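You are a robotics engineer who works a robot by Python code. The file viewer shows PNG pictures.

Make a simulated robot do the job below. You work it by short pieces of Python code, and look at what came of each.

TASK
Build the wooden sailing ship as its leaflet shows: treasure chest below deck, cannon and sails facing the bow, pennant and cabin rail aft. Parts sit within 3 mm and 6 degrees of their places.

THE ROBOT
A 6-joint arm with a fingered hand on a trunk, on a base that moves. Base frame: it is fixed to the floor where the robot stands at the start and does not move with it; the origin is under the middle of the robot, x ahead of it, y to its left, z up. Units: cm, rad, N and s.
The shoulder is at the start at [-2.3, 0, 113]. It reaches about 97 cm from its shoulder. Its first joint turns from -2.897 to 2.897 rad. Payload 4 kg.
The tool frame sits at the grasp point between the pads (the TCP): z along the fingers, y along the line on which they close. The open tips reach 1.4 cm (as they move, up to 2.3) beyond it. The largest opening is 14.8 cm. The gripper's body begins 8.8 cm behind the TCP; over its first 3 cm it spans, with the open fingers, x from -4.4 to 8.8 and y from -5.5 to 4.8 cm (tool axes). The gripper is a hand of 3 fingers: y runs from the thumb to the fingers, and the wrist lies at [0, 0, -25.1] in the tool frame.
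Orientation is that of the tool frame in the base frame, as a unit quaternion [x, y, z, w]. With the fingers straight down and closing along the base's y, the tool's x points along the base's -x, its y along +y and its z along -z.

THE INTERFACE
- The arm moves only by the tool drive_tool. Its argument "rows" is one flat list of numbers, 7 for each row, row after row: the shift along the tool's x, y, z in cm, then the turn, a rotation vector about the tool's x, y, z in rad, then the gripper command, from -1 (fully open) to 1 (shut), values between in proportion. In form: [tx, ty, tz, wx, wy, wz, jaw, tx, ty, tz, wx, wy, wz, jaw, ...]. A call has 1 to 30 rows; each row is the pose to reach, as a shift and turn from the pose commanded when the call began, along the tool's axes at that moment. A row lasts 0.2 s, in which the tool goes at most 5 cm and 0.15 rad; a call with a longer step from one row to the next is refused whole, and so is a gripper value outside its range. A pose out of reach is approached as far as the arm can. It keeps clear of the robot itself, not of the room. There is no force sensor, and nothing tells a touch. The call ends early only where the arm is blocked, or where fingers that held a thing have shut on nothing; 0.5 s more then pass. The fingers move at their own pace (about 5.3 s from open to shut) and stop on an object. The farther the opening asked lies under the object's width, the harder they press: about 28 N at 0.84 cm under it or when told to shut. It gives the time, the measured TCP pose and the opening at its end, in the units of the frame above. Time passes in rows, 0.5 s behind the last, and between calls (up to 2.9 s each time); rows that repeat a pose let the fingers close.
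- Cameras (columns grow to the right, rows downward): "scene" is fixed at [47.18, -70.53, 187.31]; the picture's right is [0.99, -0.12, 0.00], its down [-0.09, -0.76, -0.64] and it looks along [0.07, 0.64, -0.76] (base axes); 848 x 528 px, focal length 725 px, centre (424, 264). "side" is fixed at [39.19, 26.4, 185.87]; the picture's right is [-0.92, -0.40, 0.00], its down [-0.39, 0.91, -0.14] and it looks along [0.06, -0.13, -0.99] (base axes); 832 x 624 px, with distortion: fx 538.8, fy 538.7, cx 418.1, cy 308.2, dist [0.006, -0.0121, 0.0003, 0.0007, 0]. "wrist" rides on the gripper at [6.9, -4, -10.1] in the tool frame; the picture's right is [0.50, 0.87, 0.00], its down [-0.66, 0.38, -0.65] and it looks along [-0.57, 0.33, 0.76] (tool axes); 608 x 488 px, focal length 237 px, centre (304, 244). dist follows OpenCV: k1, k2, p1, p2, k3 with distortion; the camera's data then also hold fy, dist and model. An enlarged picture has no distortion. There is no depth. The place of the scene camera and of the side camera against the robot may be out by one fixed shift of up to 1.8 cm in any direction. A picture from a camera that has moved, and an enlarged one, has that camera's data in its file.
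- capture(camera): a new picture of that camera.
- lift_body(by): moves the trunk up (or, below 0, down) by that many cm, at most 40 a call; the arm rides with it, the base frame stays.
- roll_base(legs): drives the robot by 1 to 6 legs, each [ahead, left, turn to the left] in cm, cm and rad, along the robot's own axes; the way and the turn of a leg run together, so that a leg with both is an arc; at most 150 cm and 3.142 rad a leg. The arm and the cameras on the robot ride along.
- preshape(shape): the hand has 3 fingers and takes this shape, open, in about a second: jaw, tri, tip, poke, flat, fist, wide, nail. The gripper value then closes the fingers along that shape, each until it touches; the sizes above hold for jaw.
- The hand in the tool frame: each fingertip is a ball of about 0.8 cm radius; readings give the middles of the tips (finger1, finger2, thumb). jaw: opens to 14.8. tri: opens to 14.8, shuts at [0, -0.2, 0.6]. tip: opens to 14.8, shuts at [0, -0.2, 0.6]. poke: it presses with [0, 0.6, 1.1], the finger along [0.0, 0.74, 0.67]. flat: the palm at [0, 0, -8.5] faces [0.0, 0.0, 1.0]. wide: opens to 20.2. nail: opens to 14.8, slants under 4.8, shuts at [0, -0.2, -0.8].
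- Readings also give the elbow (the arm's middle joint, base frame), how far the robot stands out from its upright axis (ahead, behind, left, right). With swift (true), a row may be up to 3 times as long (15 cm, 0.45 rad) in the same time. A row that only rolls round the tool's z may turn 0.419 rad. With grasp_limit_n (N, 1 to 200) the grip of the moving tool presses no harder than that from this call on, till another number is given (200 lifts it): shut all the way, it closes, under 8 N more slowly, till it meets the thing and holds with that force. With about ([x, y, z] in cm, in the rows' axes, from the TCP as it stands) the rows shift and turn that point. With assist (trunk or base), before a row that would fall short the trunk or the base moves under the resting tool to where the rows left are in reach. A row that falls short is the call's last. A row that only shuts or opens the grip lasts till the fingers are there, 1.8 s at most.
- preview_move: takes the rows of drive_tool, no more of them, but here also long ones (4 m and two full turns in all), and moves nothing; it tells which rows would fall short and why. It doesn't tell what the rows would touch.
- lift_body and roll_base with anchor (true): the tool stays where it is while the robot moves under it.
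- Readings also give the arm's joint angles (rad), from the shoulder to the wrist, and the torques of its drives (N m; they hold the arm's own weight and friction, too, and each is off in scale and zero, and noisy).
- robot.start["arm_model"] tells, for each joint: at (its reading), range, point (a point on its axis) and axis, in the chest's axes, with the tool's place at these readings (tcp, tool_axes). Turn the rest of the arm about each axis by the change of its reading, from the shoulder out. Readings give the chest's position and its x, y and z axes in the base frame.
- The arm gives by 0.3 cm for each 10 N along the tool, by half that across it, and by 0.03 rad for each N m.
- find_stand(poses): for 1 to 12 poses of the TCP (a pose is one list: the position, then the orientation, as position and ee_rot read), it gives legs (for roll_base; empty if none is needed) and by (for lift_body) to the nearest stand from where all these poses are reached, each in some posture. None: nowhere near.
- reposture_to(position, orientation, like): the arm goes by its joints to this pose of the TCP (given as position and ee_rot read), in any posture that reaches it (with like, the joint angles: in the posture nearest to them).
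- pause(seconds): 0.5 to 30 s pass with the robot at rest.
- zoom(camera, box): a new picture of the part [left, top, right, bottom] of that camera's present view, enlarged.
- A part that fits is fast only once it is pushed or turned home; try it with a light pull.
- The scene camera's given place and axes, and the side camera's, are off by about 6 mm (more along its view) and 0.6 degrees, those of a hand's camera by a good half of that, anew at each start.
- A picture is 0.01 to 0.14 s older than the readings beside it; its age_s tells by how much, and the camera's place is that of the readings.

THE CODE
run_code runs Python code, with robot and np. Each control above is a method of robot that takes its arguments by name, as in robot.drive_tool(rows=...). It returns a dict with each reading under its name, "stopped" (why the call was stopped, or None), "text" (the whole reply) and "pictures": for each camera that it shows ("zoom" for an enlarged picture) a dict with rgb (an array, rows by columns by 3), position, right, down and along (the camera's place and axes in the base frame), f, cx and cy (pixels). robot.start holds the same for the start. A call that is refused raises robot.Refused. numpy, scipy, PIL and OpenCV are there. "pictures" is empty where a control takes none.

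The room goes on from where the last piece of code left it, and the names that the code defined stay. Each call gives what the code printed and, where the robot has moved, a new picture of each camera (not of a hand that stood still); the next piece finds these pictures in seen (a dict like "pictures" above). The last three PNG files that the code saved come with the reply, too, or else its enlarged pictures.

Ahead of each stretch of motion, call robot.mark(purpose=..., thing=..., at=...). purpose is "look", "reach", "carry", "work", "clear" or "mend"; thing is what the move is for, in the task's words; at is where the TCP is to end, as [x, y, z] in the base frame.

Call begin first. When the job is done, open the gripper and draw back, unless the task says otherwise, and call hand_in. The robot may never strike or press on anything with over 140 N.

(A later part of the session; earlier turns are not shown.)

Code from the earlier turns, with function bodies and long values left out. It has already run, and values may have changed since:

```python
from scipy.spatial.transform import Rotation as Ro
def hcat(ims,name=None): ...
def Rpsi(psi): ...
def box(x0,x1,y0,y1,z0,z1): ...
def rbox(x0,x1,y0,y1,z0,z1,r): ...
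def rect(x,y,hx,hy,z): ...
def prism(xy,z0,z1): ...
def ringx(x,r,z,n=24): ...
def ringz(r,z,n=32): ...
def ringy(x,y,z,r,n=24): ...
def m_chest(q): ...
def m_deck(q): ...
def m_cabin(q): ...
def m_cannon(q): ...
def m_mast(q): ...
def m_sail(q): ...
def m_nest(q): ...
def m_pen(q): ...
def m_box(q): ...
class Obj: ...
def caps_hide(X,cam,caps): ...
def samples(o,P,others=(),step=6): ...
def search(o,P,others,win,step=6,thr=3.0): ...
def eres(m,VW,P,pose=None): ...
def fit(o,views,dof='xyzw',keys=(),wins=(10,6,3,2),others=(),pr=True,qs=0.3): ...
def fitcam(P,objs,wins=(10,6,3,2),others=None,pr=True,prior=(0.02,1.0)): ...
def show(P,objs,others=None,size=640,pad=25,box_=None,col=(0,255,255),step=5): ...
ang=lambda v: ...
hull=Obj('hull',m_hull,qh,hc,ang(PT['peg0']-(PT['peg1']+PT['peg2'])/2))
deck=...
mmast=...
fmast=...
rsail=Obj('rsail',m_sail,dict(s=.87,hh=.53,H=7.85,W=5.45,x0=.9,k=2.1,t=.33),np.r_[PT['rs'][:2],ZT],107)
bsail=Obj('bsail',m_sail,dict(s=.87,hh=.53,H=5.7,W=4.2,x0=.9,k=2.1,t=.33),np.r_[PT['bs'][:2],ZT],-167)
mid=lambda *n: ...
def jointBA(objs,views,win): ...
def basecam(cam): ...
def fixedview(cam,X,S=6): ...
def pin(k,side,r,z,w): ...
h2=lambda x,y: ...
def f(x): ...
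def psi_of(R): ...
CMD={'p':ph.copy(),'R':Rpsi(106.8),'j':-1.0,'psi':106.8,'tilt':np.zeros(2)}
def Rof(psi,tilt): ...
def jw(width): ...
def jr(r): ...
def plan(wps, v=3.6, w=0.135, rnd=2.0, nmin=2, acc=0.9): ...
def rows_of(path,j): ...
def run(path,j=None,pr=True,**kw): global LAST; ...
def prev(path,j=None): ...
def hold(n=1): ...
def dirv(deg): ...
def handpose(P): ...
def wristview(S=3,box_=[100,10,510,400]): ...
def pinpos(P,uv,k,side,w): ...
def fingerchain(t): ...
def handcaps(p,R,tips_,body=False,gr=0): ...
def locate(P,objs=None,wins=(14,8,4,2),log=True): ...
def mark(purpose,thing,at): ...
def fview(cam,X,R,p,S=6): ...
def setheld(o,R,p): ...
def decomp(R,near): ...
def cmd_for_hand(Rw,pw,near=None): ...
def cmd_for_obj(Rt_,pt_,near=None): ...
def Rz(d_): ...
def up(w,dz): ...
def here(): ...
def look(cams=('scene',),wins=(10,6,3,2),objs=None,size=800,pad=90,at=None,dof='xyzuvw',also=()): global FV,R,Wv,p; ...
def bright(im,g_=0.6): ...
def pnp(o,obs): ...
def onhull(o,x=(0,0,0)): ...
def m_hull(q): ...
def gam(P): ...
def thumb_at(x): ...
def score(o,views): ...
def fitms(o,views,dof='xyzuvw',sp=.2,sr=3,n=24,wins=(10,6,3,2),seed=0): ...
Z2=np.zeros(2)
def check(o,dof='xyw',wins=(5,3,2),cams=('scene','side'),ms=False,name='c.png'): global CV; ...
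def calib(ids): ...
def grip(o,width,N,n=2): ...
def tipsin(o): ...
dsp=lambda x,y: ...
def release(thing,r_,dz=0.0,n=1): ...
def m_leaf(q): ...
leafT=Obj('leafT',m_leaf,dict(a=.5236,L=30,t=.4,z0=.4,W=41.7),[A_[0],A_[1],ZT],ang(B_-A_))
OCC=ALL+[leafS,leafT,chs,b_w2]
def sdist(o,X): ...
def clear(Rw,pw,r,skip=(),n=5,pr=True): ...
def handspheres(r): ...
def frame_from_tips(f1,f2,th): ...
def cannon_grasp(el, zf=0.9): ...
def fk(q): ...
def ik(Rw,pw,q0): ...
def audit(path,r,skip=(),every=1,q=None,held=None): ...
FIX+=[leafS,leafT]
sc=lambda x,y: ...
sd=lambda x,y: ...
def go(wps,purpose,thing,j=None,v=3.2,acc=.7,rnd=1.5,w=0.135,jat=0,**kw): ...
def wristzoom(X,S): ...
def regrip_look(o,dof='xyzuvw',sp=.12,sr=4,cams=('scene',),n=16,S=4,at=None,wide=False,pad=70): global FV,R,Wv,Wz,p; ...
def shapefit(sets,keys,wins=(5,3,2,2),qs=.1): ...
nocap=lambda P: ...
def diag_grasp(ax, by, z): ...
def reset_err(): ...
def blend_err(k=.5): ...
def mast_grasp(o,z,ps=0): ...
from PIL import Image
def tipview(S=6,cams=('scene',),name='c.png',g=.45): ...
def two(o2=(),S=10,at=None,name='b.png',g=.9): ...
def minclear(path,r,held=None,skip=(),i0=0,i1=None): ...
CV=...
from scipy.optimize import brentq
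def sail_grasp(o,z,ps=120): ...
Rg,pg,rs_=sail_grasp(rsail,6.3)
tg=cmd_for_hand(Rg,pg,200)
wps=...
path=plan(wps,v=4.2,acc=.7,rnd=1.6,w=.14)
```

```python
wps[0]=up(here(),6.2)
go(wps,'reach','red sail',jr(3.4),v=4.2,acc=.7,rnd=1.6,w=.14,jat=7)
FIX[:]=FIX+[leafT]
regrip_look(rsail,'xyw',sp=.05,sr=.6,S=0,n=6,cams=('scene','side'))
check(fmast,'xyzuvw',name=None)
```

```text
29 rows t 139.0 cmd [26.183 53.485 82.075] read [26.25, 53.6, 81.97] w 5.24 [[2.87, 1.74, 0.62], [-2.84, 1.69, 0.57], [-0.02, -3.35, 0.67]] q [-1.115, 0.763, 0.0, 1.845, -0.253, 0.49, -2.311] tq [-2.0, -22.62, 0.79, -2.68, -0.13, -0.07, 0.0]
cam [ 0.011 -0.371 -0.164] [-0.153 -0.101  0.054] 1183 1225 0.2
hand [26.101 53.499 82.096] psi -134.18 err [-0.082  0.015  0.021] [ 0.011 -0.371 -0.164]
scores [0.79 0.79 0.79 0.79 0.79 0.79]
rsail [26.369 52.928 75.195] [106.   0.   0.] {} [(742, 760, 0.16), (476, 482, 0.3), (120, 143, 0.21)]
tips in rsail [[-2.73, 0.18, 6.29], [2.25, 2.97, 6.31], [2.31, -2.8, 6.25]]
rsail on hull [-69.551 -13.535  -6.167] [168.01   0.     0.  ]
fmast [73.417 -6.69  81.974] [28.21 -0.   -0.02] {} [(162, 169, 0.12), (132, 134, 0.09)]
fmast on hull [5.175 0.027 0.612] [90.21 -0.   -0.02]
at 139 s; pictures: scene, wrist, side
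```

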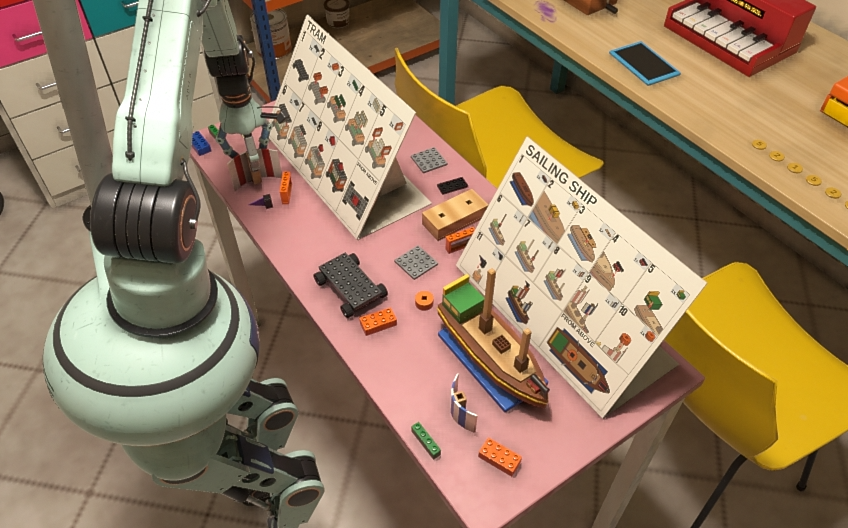

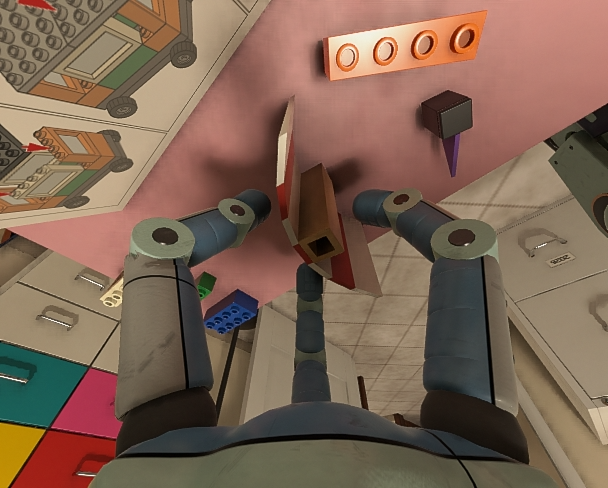

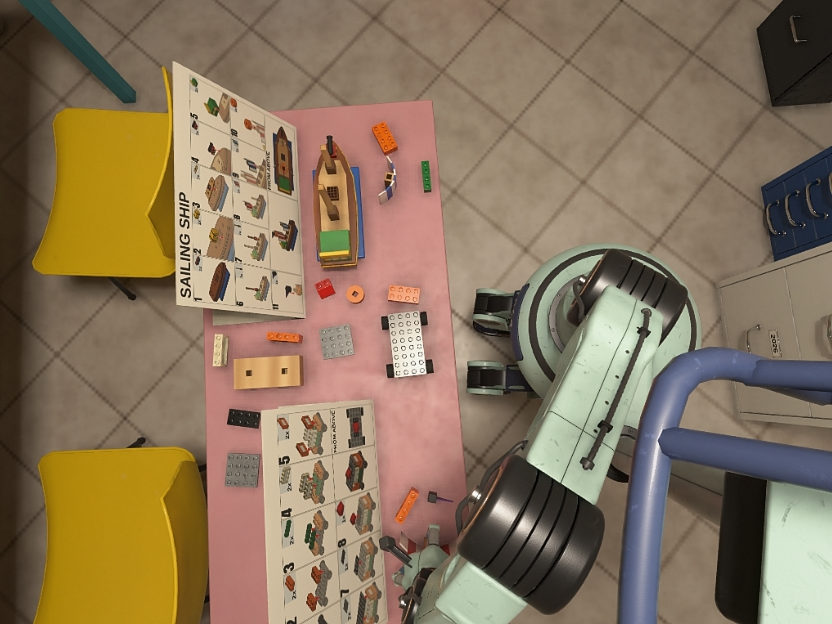

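```python
mark('reach','red sail',CMD['p'])
r_=grip(rsail,2.3,7,n=3)
regrip_look(rsail,'xyzuvw',sp=.1,sr=2,S=0,n=12,cams=('scene','side'))
Image.fromarray(robot.zoom(camera='scene',box=[450,130,710,420])['pictures']['zoom']['rgb']).save('c.png')
Image.fromarray(robot.zoom(camera='scene',box=[530,270,660,410])['pictures']['zoom']['rgb']).save('d.png')
```

```text
in hand [0.559 0.255 6.903] [-119.82   -0.09    0.36]
3 rows t 140.5 cmd [26.183 53.485 82.075] read [26.25, 53.59, 81.96] w 2.67 [[1.9, 1.1, 0.49], [-1.63, 0.78, 0.46], [-0.02, -1.78, 0.5]] q [-1.115, 0.761, 0.0, 1.845, -0.253, 0.49, -2.311] tq [-2.27, -23.09, 0.83, -2.66, -0.05, 0.0, -0.09]
cam [-0.387  0.035 -0.054] [ 0.007  0.081 -0.06 ] 444 464 0.19
hand [26.103 53.52  82.03 ] psi -134.24 err [-0.08   0.035 -0.045] [-0.376 -0.336 -0.217]
scores [0.76 0.76 0.76 0.76 0.76 0.76 0.43 0.31]
rsail [26.235 52.97  75.225] [104.87  -1.44   0.41] {} [(613, 624, 0.22), (489, 496, 0.31), (136, 152, 0.34)]
in hand [0.418 0.298 6.809] [-120.9    -1.89    0.64]
tips in rsail [[-1.47, -0.0, 6.37], [1.72, 1.54, 6.28], [1.65, -1.49, 6.27]]
rsail on hull [-69.651 -13.633  -6.137] [166.88  -1.44   0.41]
at 141 s; pictures: scene, wrist, side, c.png, d.png
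```

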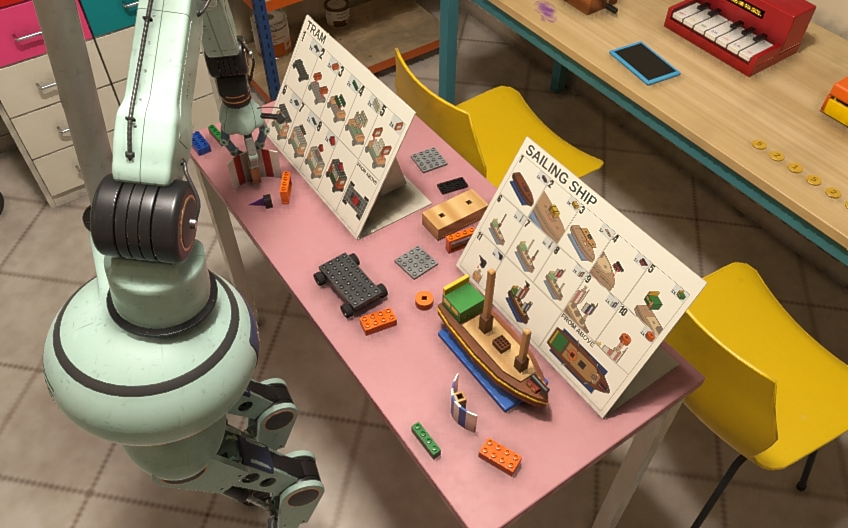

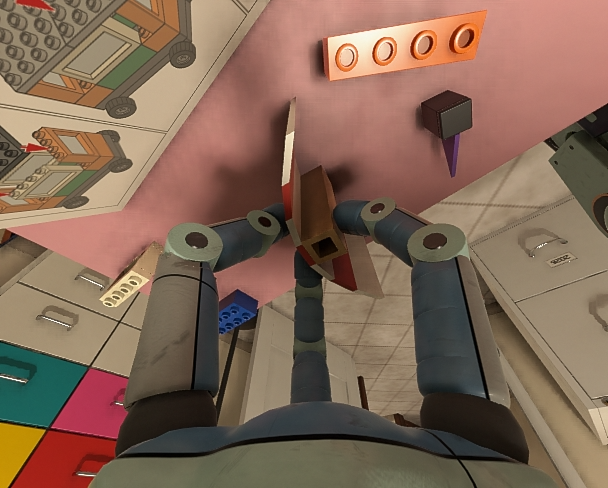

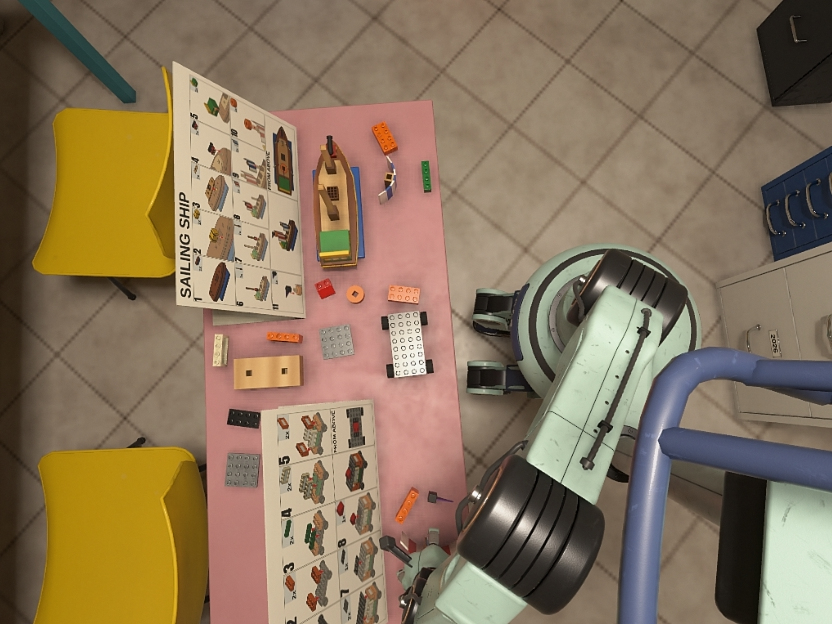

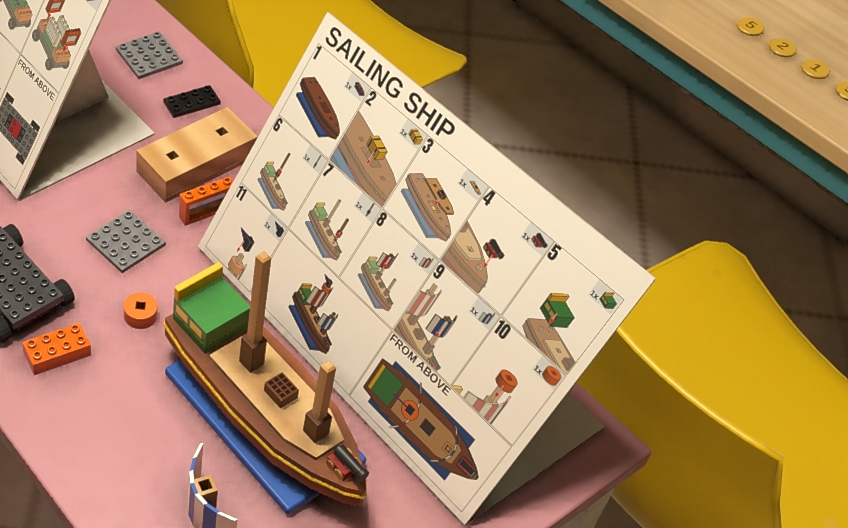

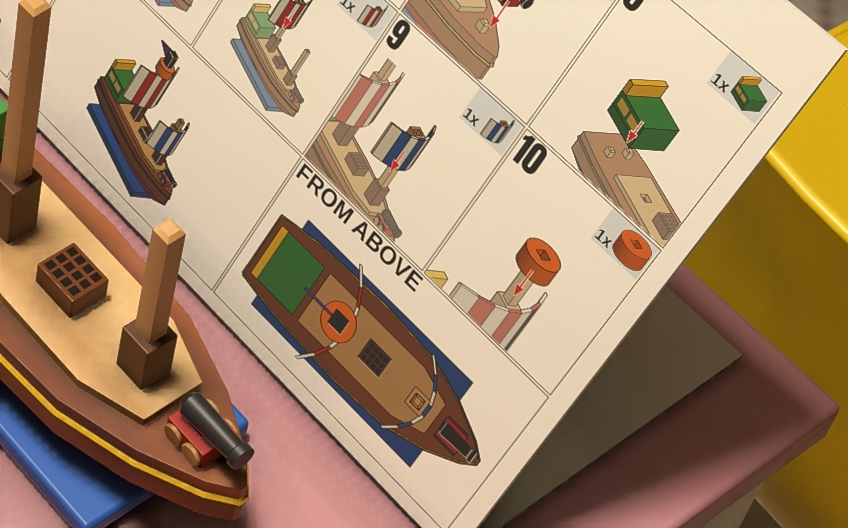

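```python
reset_err(); FIX[:]=[o for o in FIX if o.name not in ('leafS','leafT')]
tg=cmd_for_obj(mmast.R@Rz(-90.3),mmast.w([0,0,mmast.q['H']]),60); print(tg)
wps=[up(here(),6),(np.array([34.,42,96]),195,Z2),(np.array([50.,24,105]),130,tg[2]*.5),(tg[0]+[-2,3,3],tg[1]+4,tg[2]),up(tg,2.0),up(tg,0.7)]
path=plan(wps,v=4.0,acc=.7,rnd=1.6,w=.14); print(len(path)); audit(path,2.0,skip=(rsail,),held=rsail,every=2)
assert len(path)<=30
go(wps,'carry','red sail',v=4.0,acc=.7,rnd=1.6,w=.14)
regrip_look(rsail,'xyzuvw',sp=.15,sr=2,S=0,n=16,cams=('scene','side'),at=[0,0,2])
def onmast(o,m,x=(0,0,0)): print(o.name,'on',m.name,(o.w(x)-m.w([0,0,m.q['H']]))@hull.R,np.round(Ro.from_matrix((m.R@Rz(-90)).T@o.R).as_euler('ZYX',degrees=True),2))
onmast(rsail,mmast)
```

```text
(array([ 69.225,   1.138, 105.081]), np.float64(60.20220785779627), array([0.024, 0.025]))
30
0 [ 26.2  53.5  82.4 226. ] [-1.11  0.75  1.84 -0.24  0.5  -2.33] [(4.71, 'pen', 'f11'), (5.77, 'b_w', 'f10')] (2.17, 'b_w')
2 [ 26.2  53.5  85.1 226. ] [-1.12  0.69  1.85 -0.22  0.55 -2.34] [(5.9, 'pen', 'f10'), (7.28, 'b_w', 'f10')] (2.16, 'b_w')
4 [ 27.4  51.7  89.2 221.3] [-1.1   0.58  1.91 -0.2   0.6  -2.31] [(8.59, 'pen', 'th0'), (9.76, 'b_w', 'th0')] (3.34, 'b_w')
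6 [ 31.   46.4  93.  206.8] [-1.    0.41  2.06 -0.19  0.61 -2.16] [(11.35, 'pen', 'th0'), (12.09, 'leafT', 'th1')] (6.14, 'pen')
8 [ 34.8  41.1  96.4 191.8] [-0.88  0.26  2.16 -0.16  0.64 -2.04] [(13.22, 'leafT', 'thj'), (13.8, 'pen', 'th0')] (8.56, 'pen')
10 [ 38.5  36.9  98.5 176.7] [-0.75  0.16  2.21 -0.13  0.68 -1.94] [(13.54, 'leafT', 'thj'), (14.99, 'pen', 'th0')] (10.21, 'pen')
12 [ 42.2  32.7 100.6 161.5] [-0.6   0.09  2.23 -0.09  0.73 -1.86] [(13.77, 'leafT', 'th0'), (16.19, 'pen', 'th0')] (11.94, 'leafT')
14 [ 46.   28.5 102.7 146.4] [-0.44  0.03  2.21 -0.06  0.79 -1.79] [(13.74, 'leafT', 'f2j'), (17.73, 'pen', 'f20')] (12.05, 'leafT')
16 [ 49.7  24.3 104.8 131.2] [-0.27 -0.    2.17 -0.02  0.86 -1.71] [(14.11, 'leafT', 'f2j'), (19.96, 'pen', 'f2j')] (12.43, 'leafT')
18 [ 53.7  19.8 105.7 116. ] [-0.1   0.02  2.11  0.01  0.9  -1.63] [(16.64, 'leafT', 'f2j'), (19.44, 'mmast', 'th0')] (13.09, 'leafT')
20 [ 57.6  15.2 106.4 100.9] [ 0.05  0.06  2.02  0.03  0.94 -1.54] [(15.25, 'mmast', 'th0'), (19.16, 'cabin', 'th0')] (14.56, 'mmast')
22 [ 61.6  10.6 107.1  85.7] [ 0.18  0.13  1.91  0.05  1.   -1.41] [(11.57, 'mmast', 'th0'), (19.11, 'cabin', 'th0')] (9.66, 'mmast')
24 [ 65.5   6.1 107.8  70.8] [ 0.3   0.21  1.77  0.07  1.06 -1.27] [(8.04, 'mmast', 'th0'), (18.86, 'fmast', 'th0')] (5.11, 'mmast')
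26 [ 68.3   2.6 107.4  62.2] [ 0.37  0.29  1.67  0.08  1.09 -1.2 ] [(7.68, 'mmast', 'f20'), (15.61, 'fmast', 'th0')] (2.36, 'mmast')
28 [ 69.2   1.2 106.   60.4] [ 0.39  0.33  1.65  0.08  1.07 -1.19] [(6.25, 'mmast', 'f20'), (13.5, 'fmast', 'th0')] (0.98, 'mmast')
29 [ 69.2   1.1 105.8  60.2] [ 0.4   0.33  1.65  0.08  1.07 -1.19] [(6.02, 'mmast', 'f20'), (13.25, 'fmast', 'th0')] (0.91, 'mmast')
30 rows t 147.0 cmd [ 69.225   1.138 105.781] read [69.33, 1.16, 105.44] w 2.7 [[1.9, 1.1, 0.49], [-1.56, 0.94, 0.39], [-0.02, -1.78, 0.5]] q [0.394, 0.332, 0.0, 1.662, 0.079, 1.059, -1.189] tq [0.5, -19.04, 0.65, -4.55, -0.07, 0.13, -0.06]
cam [-0.101  0.135 -0.113] [-0.052  0.068 -0.079] 1487 1521 0.18
hand [ 69.15    1.262 105.702] psi 60.08 err [-0.075  0.124 -0.079] [-0.101  0.135 -0.113]
scores [0.68 0.68 0.68 0.68 0.68 0.68 0.65 0.31]
rsail [68.587  1.922 98.94 ] [-58.5    0.54  -0.9 ] {} [(685, 696, 0.31), (480, 499, 0.2), (386, 395, 0.85)]
in hand [0.581 0.255 6.788] [-118.59   -1.35   -0.21]
tips in rsail [[-1.41, 0.09, 6.33], [1.7, 1.6, 6.37], [1.65, -1.52, 6.25]]
rsail on hull [-4.696 -0.196 17.578] [ 3.51  0.54 -0.9 ]
rsail on mmast [-0.177 -0.191  0.627] [ 1.89  0.55 -0.94]
at 147 s; pictures: scene, wrist, side
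```

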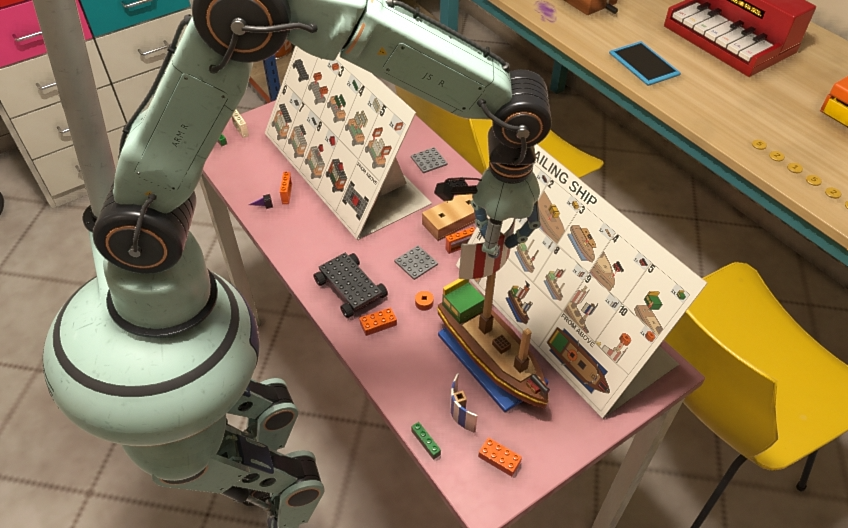

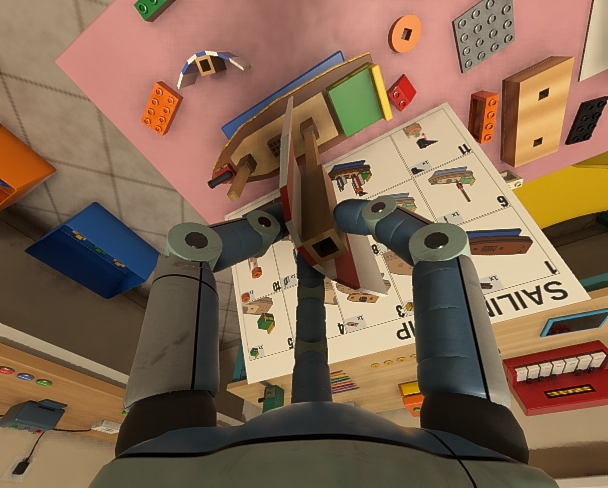

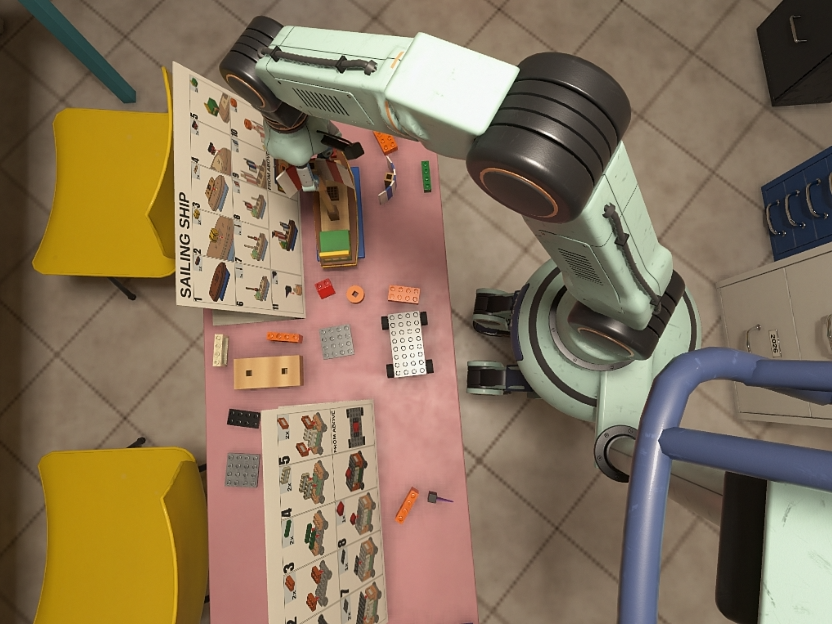

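```python
def three(objs,X,S=6,Sf=12,name='b.png',g=.85,size=630):
    global V3
    V3=[wristzoom(X,S),gam(fixedview('scene',X,Sf)),gam(fixedview('side',X,Sf))]
    hcat([bright(show(P,list(objs),OCC,size,box_=[P['rgb'].shape[1]//2-P['rgb'].shape[0]//2,0,P['rgb'].shape[1]//2+P['rgb'].shape[0]//2,P['rgb'].shape[0]]),g) for P in V3],name)
three([rsail,mmast],rsail.p,S=8)
```

```text
at 147 s; pictures: b.png
```

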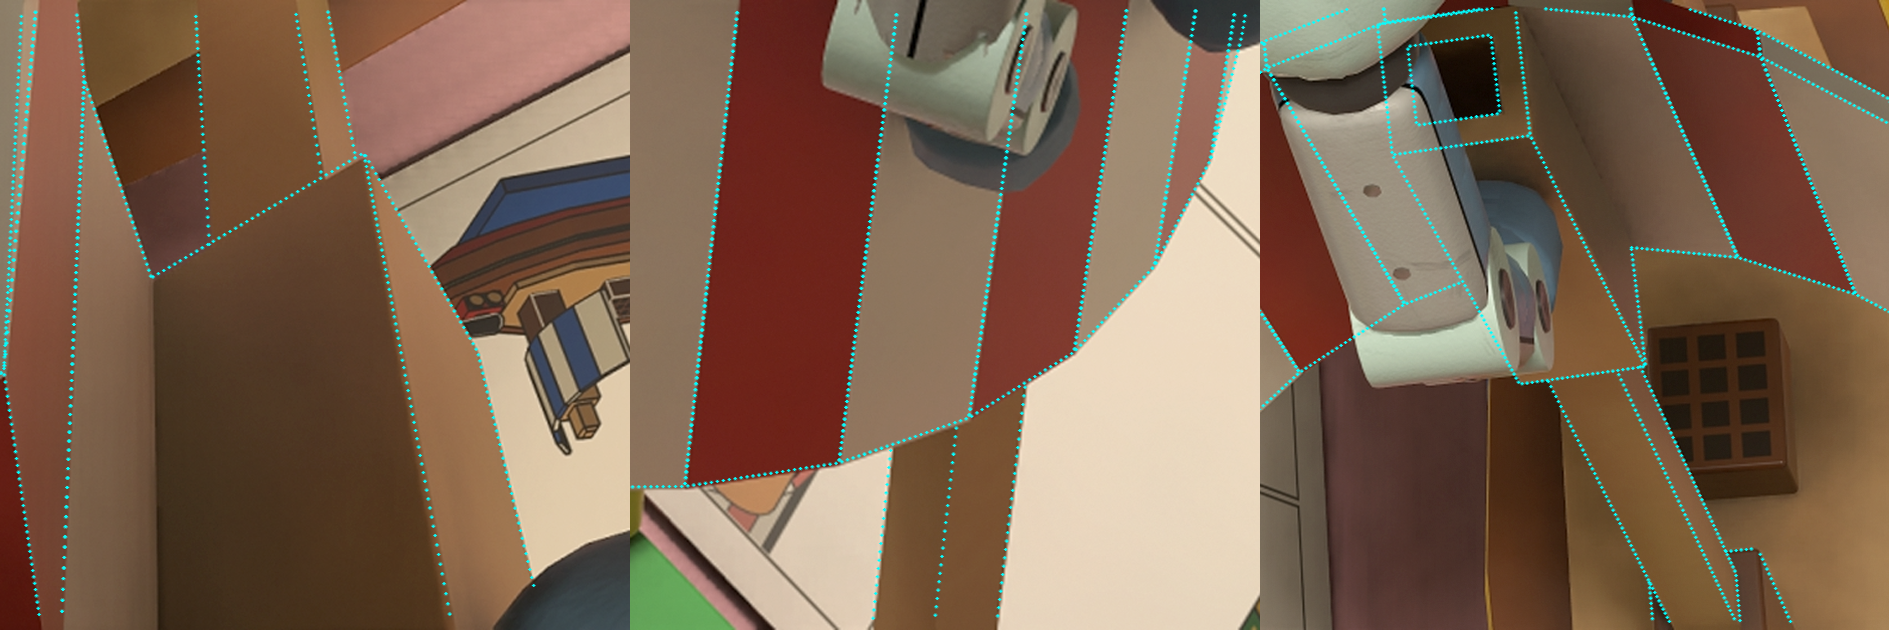

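```python
blend_err(.3)
tg=cmd_for_obj(mmast.R@Rz(-90.2),mmast.w([0,0,mmast.q['H']])); print(tg)
go([up(tg,.3),up(tg,-.8)],'carry','red sail',v=.25,acc=.12,rnd=.05,w=.02)
regrip_look(rsail,'xyzuvw',sp=.15,sr=2,S=0,n=10,cams=('scene','side'),at=[0,0,2]); onmast(rsail,mmast)
three([rsail,mmast],rsail.p,S=8)
```

```text
(array([ 69.298,   1.06 , 105.134]), np.float64(58.088000481429845), array([0.024, 0.006]))
10 rows t 149.0 cmd [ 69.298   1.06  104.334] read [69.45, 1.13, 104.15] w 2.7 [[1.9, 1.1, 0.49], [-1.56, 0.94, 0.39], [-0.02, -1.78, 0.5]] q [0.394, 0.34, 0.0, 1.691, 0.082, 1.004, -1.155] tq [0.65, -19.99, 0.65, -4.1, -0.03, -0.03, -0.06]
cam [-0.123  0.173 -0.12 ] [0.049 0.063 0.037] 1450 1464 0.2
hand [ 69.268   1.2   104.296] psi 57.88 err [-0.031  0.14  -0.038] [-0.194  0.268 -0.2  ]
scores [0.76 0.76 0.76 0.76 0.76 0.31 0.3  0.28]
rsail [68.858  1.869 97.519] [-60.68  -0.02  -0.14] {} [(677, 693, 0.21), (480, 487, 0.2), (360, 373, 0.62)]
in hand [0.568 0.268 6.793] [-118.56   -1.34   -0.19]
tips in rsail [[-1.42, 0.07, 6.34], [1.7, 1.59, 6.37], [1.64, -1.54, 6.25]]
rsail on hull [-4.523  0.018 16.157] [ 1.33 -0.02 -0.14]
rsail on mmast [-0.003  0.023 -0.794] [-0.29 -0.01 -0.19]
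at 149 s; pictures: scene, wrist, side, b.png
```

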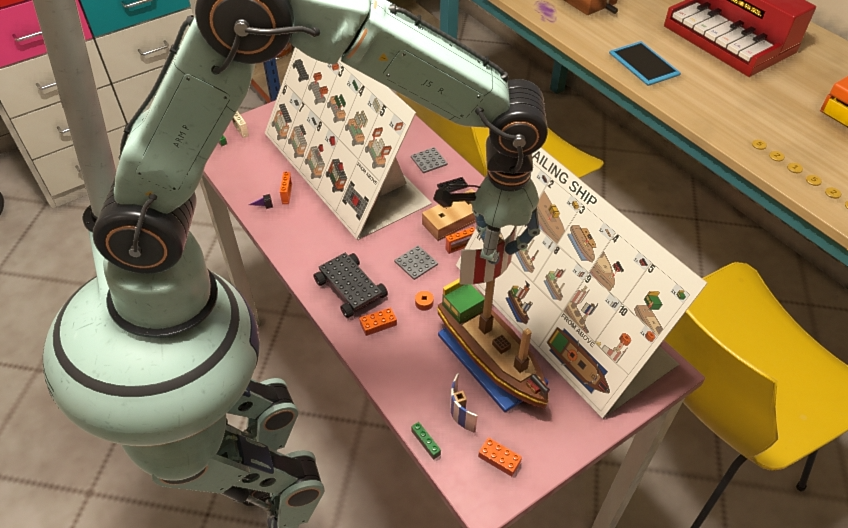

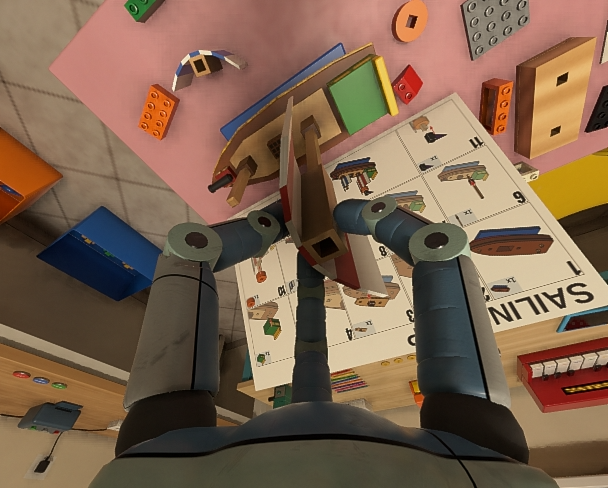

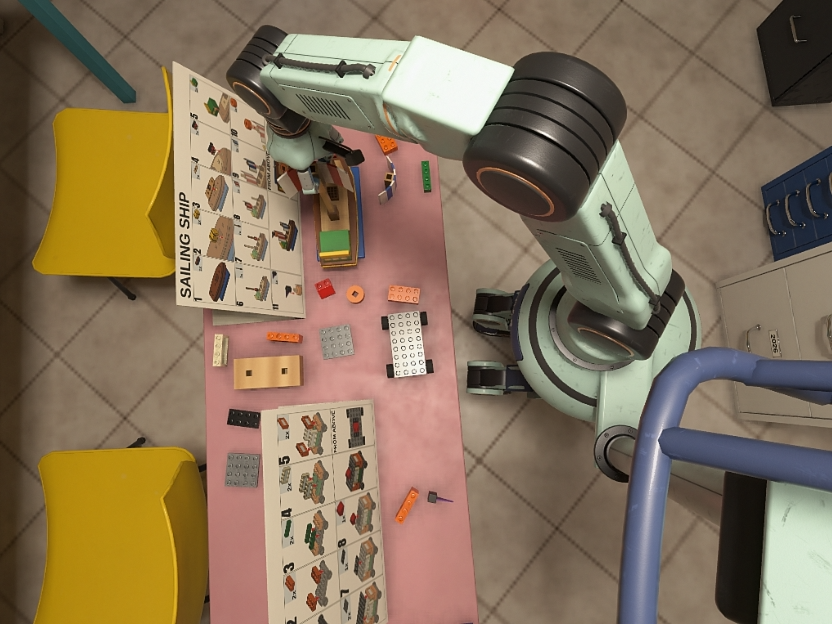

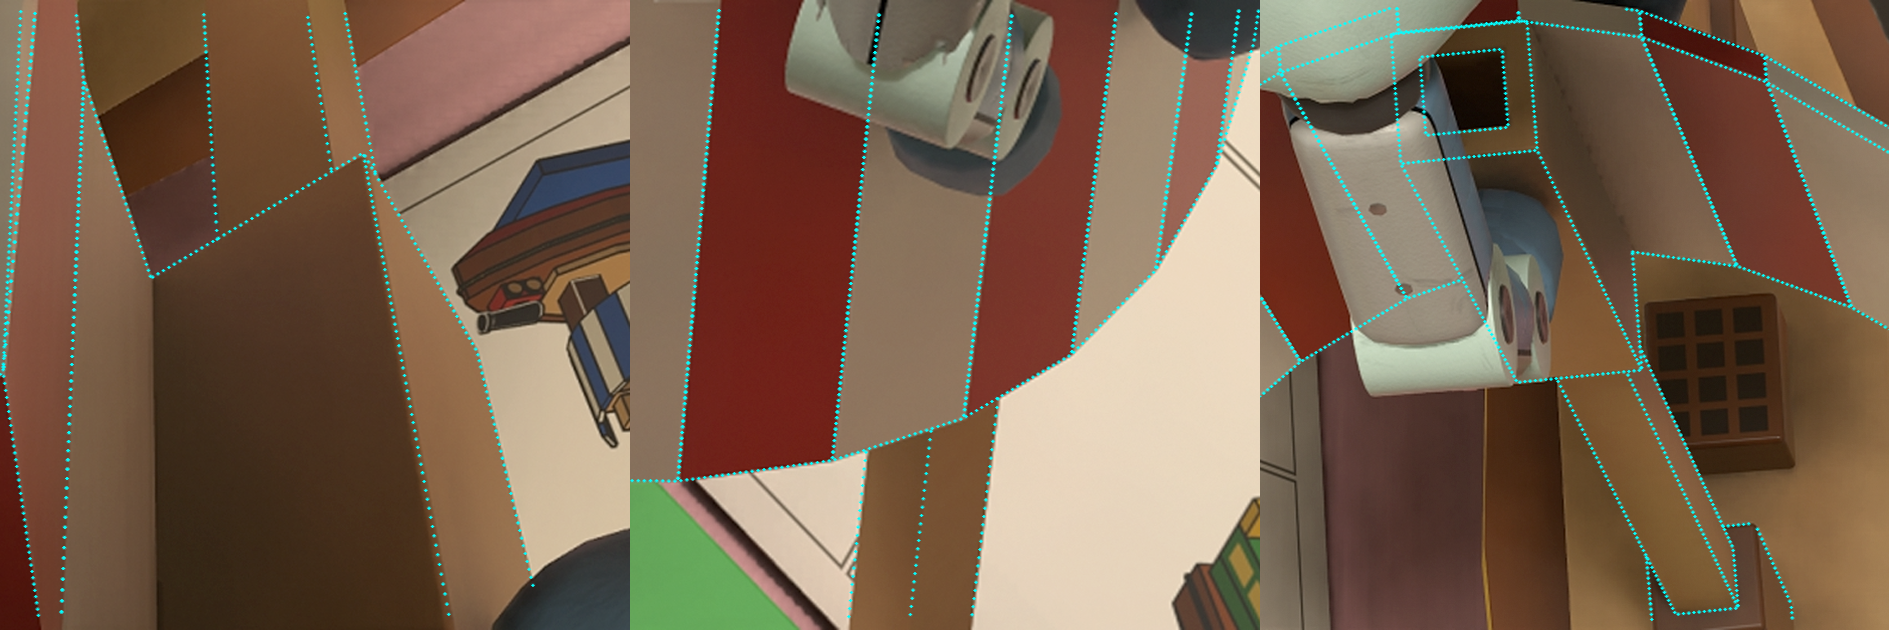

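```python
blend_err(.4)
tg=cmd_for_obj(mmast.R@Rz(-90.5),mmast.w([0,0,mmast.q['ch']+.03])); print(tg)
minclear(plan([tg],v=1.1,acc=.25),3.3,skip=(rsail,))
go([tg],'carry','red sail',v=1.1,acc=.2)
regrip_look(rsail,'xyzuvw',sp=.15,sr=2,S=0,n=10,cams=('scene','side'),at=[0,0,2]); onmast(rsail,mmast); print(mmast.loc(rsail.p))
three([rsail,mmast],rsail.p,S=5,Sf=8)
```

```text
(array([69.251,  1.053, 92.778]), np.float64(57.79673867838244), array([0.024, 0.005]))
[(1.2, 'mmast', 'f10', 6), (1.2, 'mmast', 'f10', 7), (1.2, 'mmast', 'f10', 8)] []
16 rows t 152.5 cmd [69.251  1.053 92.778] read [69.44, 1.22, 92.57] w 2.7 [[1.9, 1.1, 0.49], [-1.56, 0.94, 0.39], [-0.02, -1.78, 0.5]] q [0.384, 0.513, 0.0, 1.785, 0.101, 0.738, -1.175] tq [1.17, -22.11, 0.77, -3.54, 0.0, -0.03, -0.09]
cam [-0.14   0.177  0.238] [ 0.    -0.008  0.051] 1474 1562 0.26
hand [69.205  1.178 92.787] psi 57.9 err [-0.047  0.125  0.009] [-0.257  0.338  0.118]
scores [0.61 0.61 0.61 0.61 0.61 0.29 0.29 0.29]
rsail [68.839  1.856 85.98 ] [-60.5    0.02  -0.13] {} [(581, 600, 0.22), (363, 390, 0.34), (237, 272, 1.61)]
in hand [0.535 0.304 6.823] [-118.41   -1.28   -0.15]
tips in rsail [[-1.44, 0.03, 6.37], [1.68, 1.54, 6.4], [1.62, -1.59, 6.28]]
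rsail on hull [-4.52  -0.004  4.618] [ 1.51  0.02 -0.13]
rsail on mmast [ -0.001  -0.    -12.333] [-0.11  0.03 -0.18]
[-0.01   0.002  3.997]
at 153 s; pictures: scene, wrist, side, b.png
```

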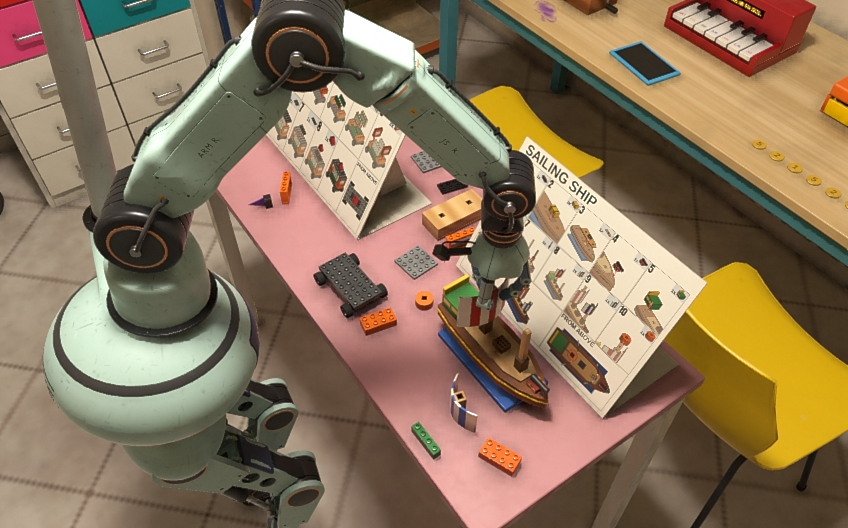

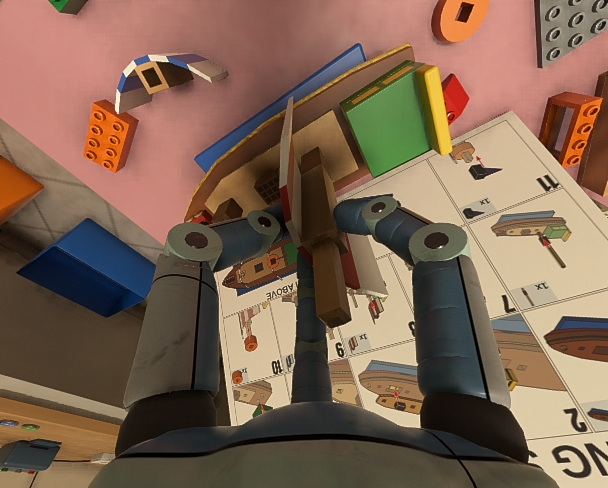

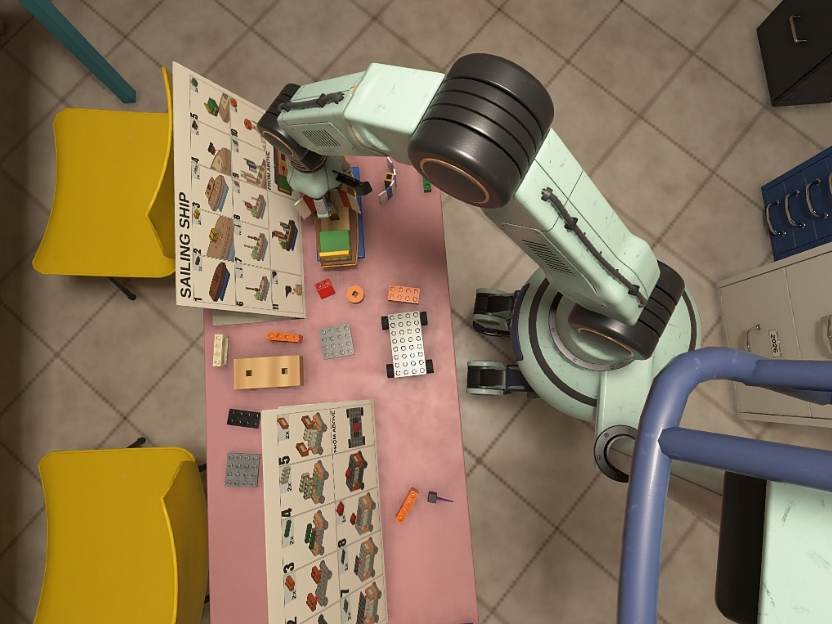

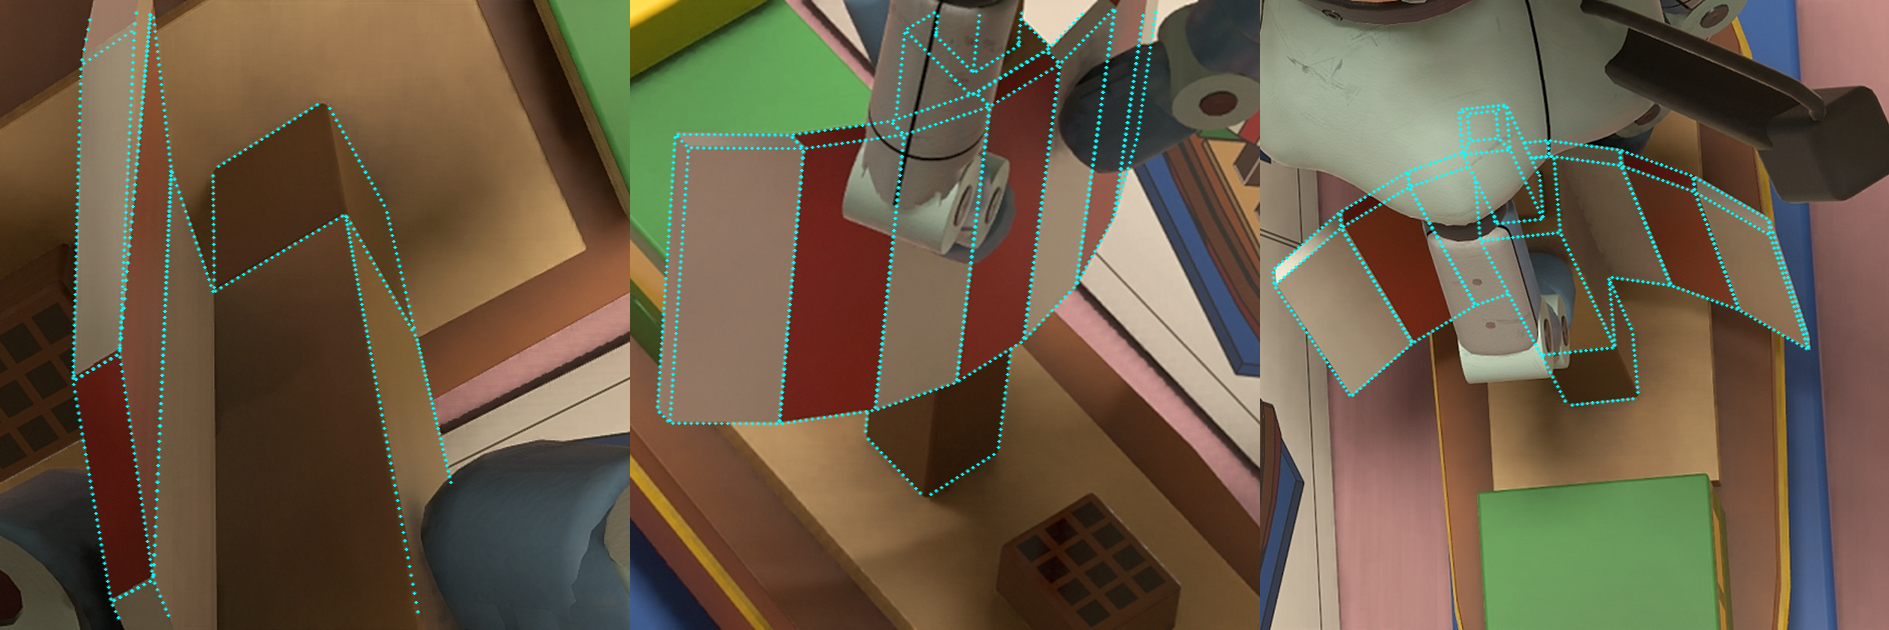

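```python
release('red sail',3.4)
regrip_look(rsail,'xyzuvw',sp=.05,sr=.6,S=0,n=4,at=[0,0,2]); FIX.append(rsail); print(mmast.loc(rsail.p))
reset_err()
for ps in (0,120,240):
    Rg,pg,rs_=sail_grasp(bsail,4.2,ps)
    for dz in (0,3,6): clear(Rg,pg+[0,0,dz],3.4)
```

```text
1 rows t 153.8 cmd [69.251  1.053 92.778] read [69.44, 1.21, 92.59] w 5.23 [[2.91, 1.69, 0.59], [-2.89, 1.68, 0.54], [-0.01, -3.41, 0.66]] q [0.384, 0.511, 0.0, 1.785, 0.101, 0.738, -1.175] tq [0.97, -21.53, 0.75, -3.65, -0.04, 0.0, -0.1]
cam [ 0.022 -0.019  0.007] [-0.003 -0.018  0.022] 1430 1513 0.27
hand [69.205  1.165 92.813] psi 57.91 err [-0.046  0.112  0.034] [-0.235  0.319  0.126]
scores [0.82 0.82 0.82 0.82]
rsail [68.822  1.856 85.983] [-61.29  -0.03  -0.03] {} [(661, 668, 0.2), (441, 452, 0.15)]
tips in rsail [[-2.58, 0.06, 6.32], [2.48, 2.88, 6.25], [2.45, -2.97, 6.13]]
rsail on hull [-4.528 -0.019  4.621] [ 0.72 -0.03 -0.03]
[-0.024  0.011  4.001]
r 2.2723760380439733 c 0.5816347809579105 width 2.9447520760879464
[(0.7, 'bsail', 'f20'), (1.87, 'hull', 'th1'), (2.64, 'deck', 'thj'), (3.38, 'table', 'f10'), (3.83, 'b_g', 'f10')]
[(1.26, 'bsail', 'f20'), (2.84, 'hull', 'th1'), (3.3, 'deck', 'th1'), (4.62, 'cannon', 'th1'), (4.93, 'fmast', 'thj')]
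[(3.8, 'hull', 'th0'), (3.85, 'bsail', 'f20'), (4.43, 'deck', 'th0'), (4.93, 'fmast', 'thj'), (5.78, 'cannon', 'th1')]
r 2.2723760380439733 c 0.5816347809579105 width 2.9447520760879464
[(-0.24, 'rsail', 'cam'), (0.7, 'bsail', 'th0'), (1.8, 'hull', 'f11'), (2.85, 'deck', 'f1j'), (3.13, 'mmast', 'cam')]
[(-0.23, 'rsail', 'cam'), (1.26, 'bsail', 'th0'), (2.49, 'hull', 'f11'), (3.13, 'mmast', 'cam'), (3.22, 'deck', 'f11')]
[(1.72, 'rsail', 'cam'), (3.13, 'mmast', 'cam'), (3.7, 'hull', 'f10'), (3.85, 'bsail', 'th0'), (4.03, 'deck', 'f10')]
r 2.2723760380439733 c 0.5816347809579105 width 2.9447520760879464
[(0.7, 'bsail', 'f10'), (1.8, 'hull', 'f21'), (2.85, 'deck', 'f2j'), (3.38, 'table', 'f10'), (3.83, 'b_g', 'th0')]
[(1.26, 'bsail', 'f10'), (2.49, 'hull', 'f21'), (3.22, 'deck', 'f21'), (4.68, 'cannon', 'f21'), (5.09, 'fmast', 'f2j')]
[(3.7, 'hull', 'f20'), (3.85, 'bsail', 'f10'), (4.03, 'deck', 'f20'), (5.13, 'fmast', 'f2j'), (5.34, 'cannon', 'f2j')]
at 154 s; pictures: scene, wrist, side, b.png
```

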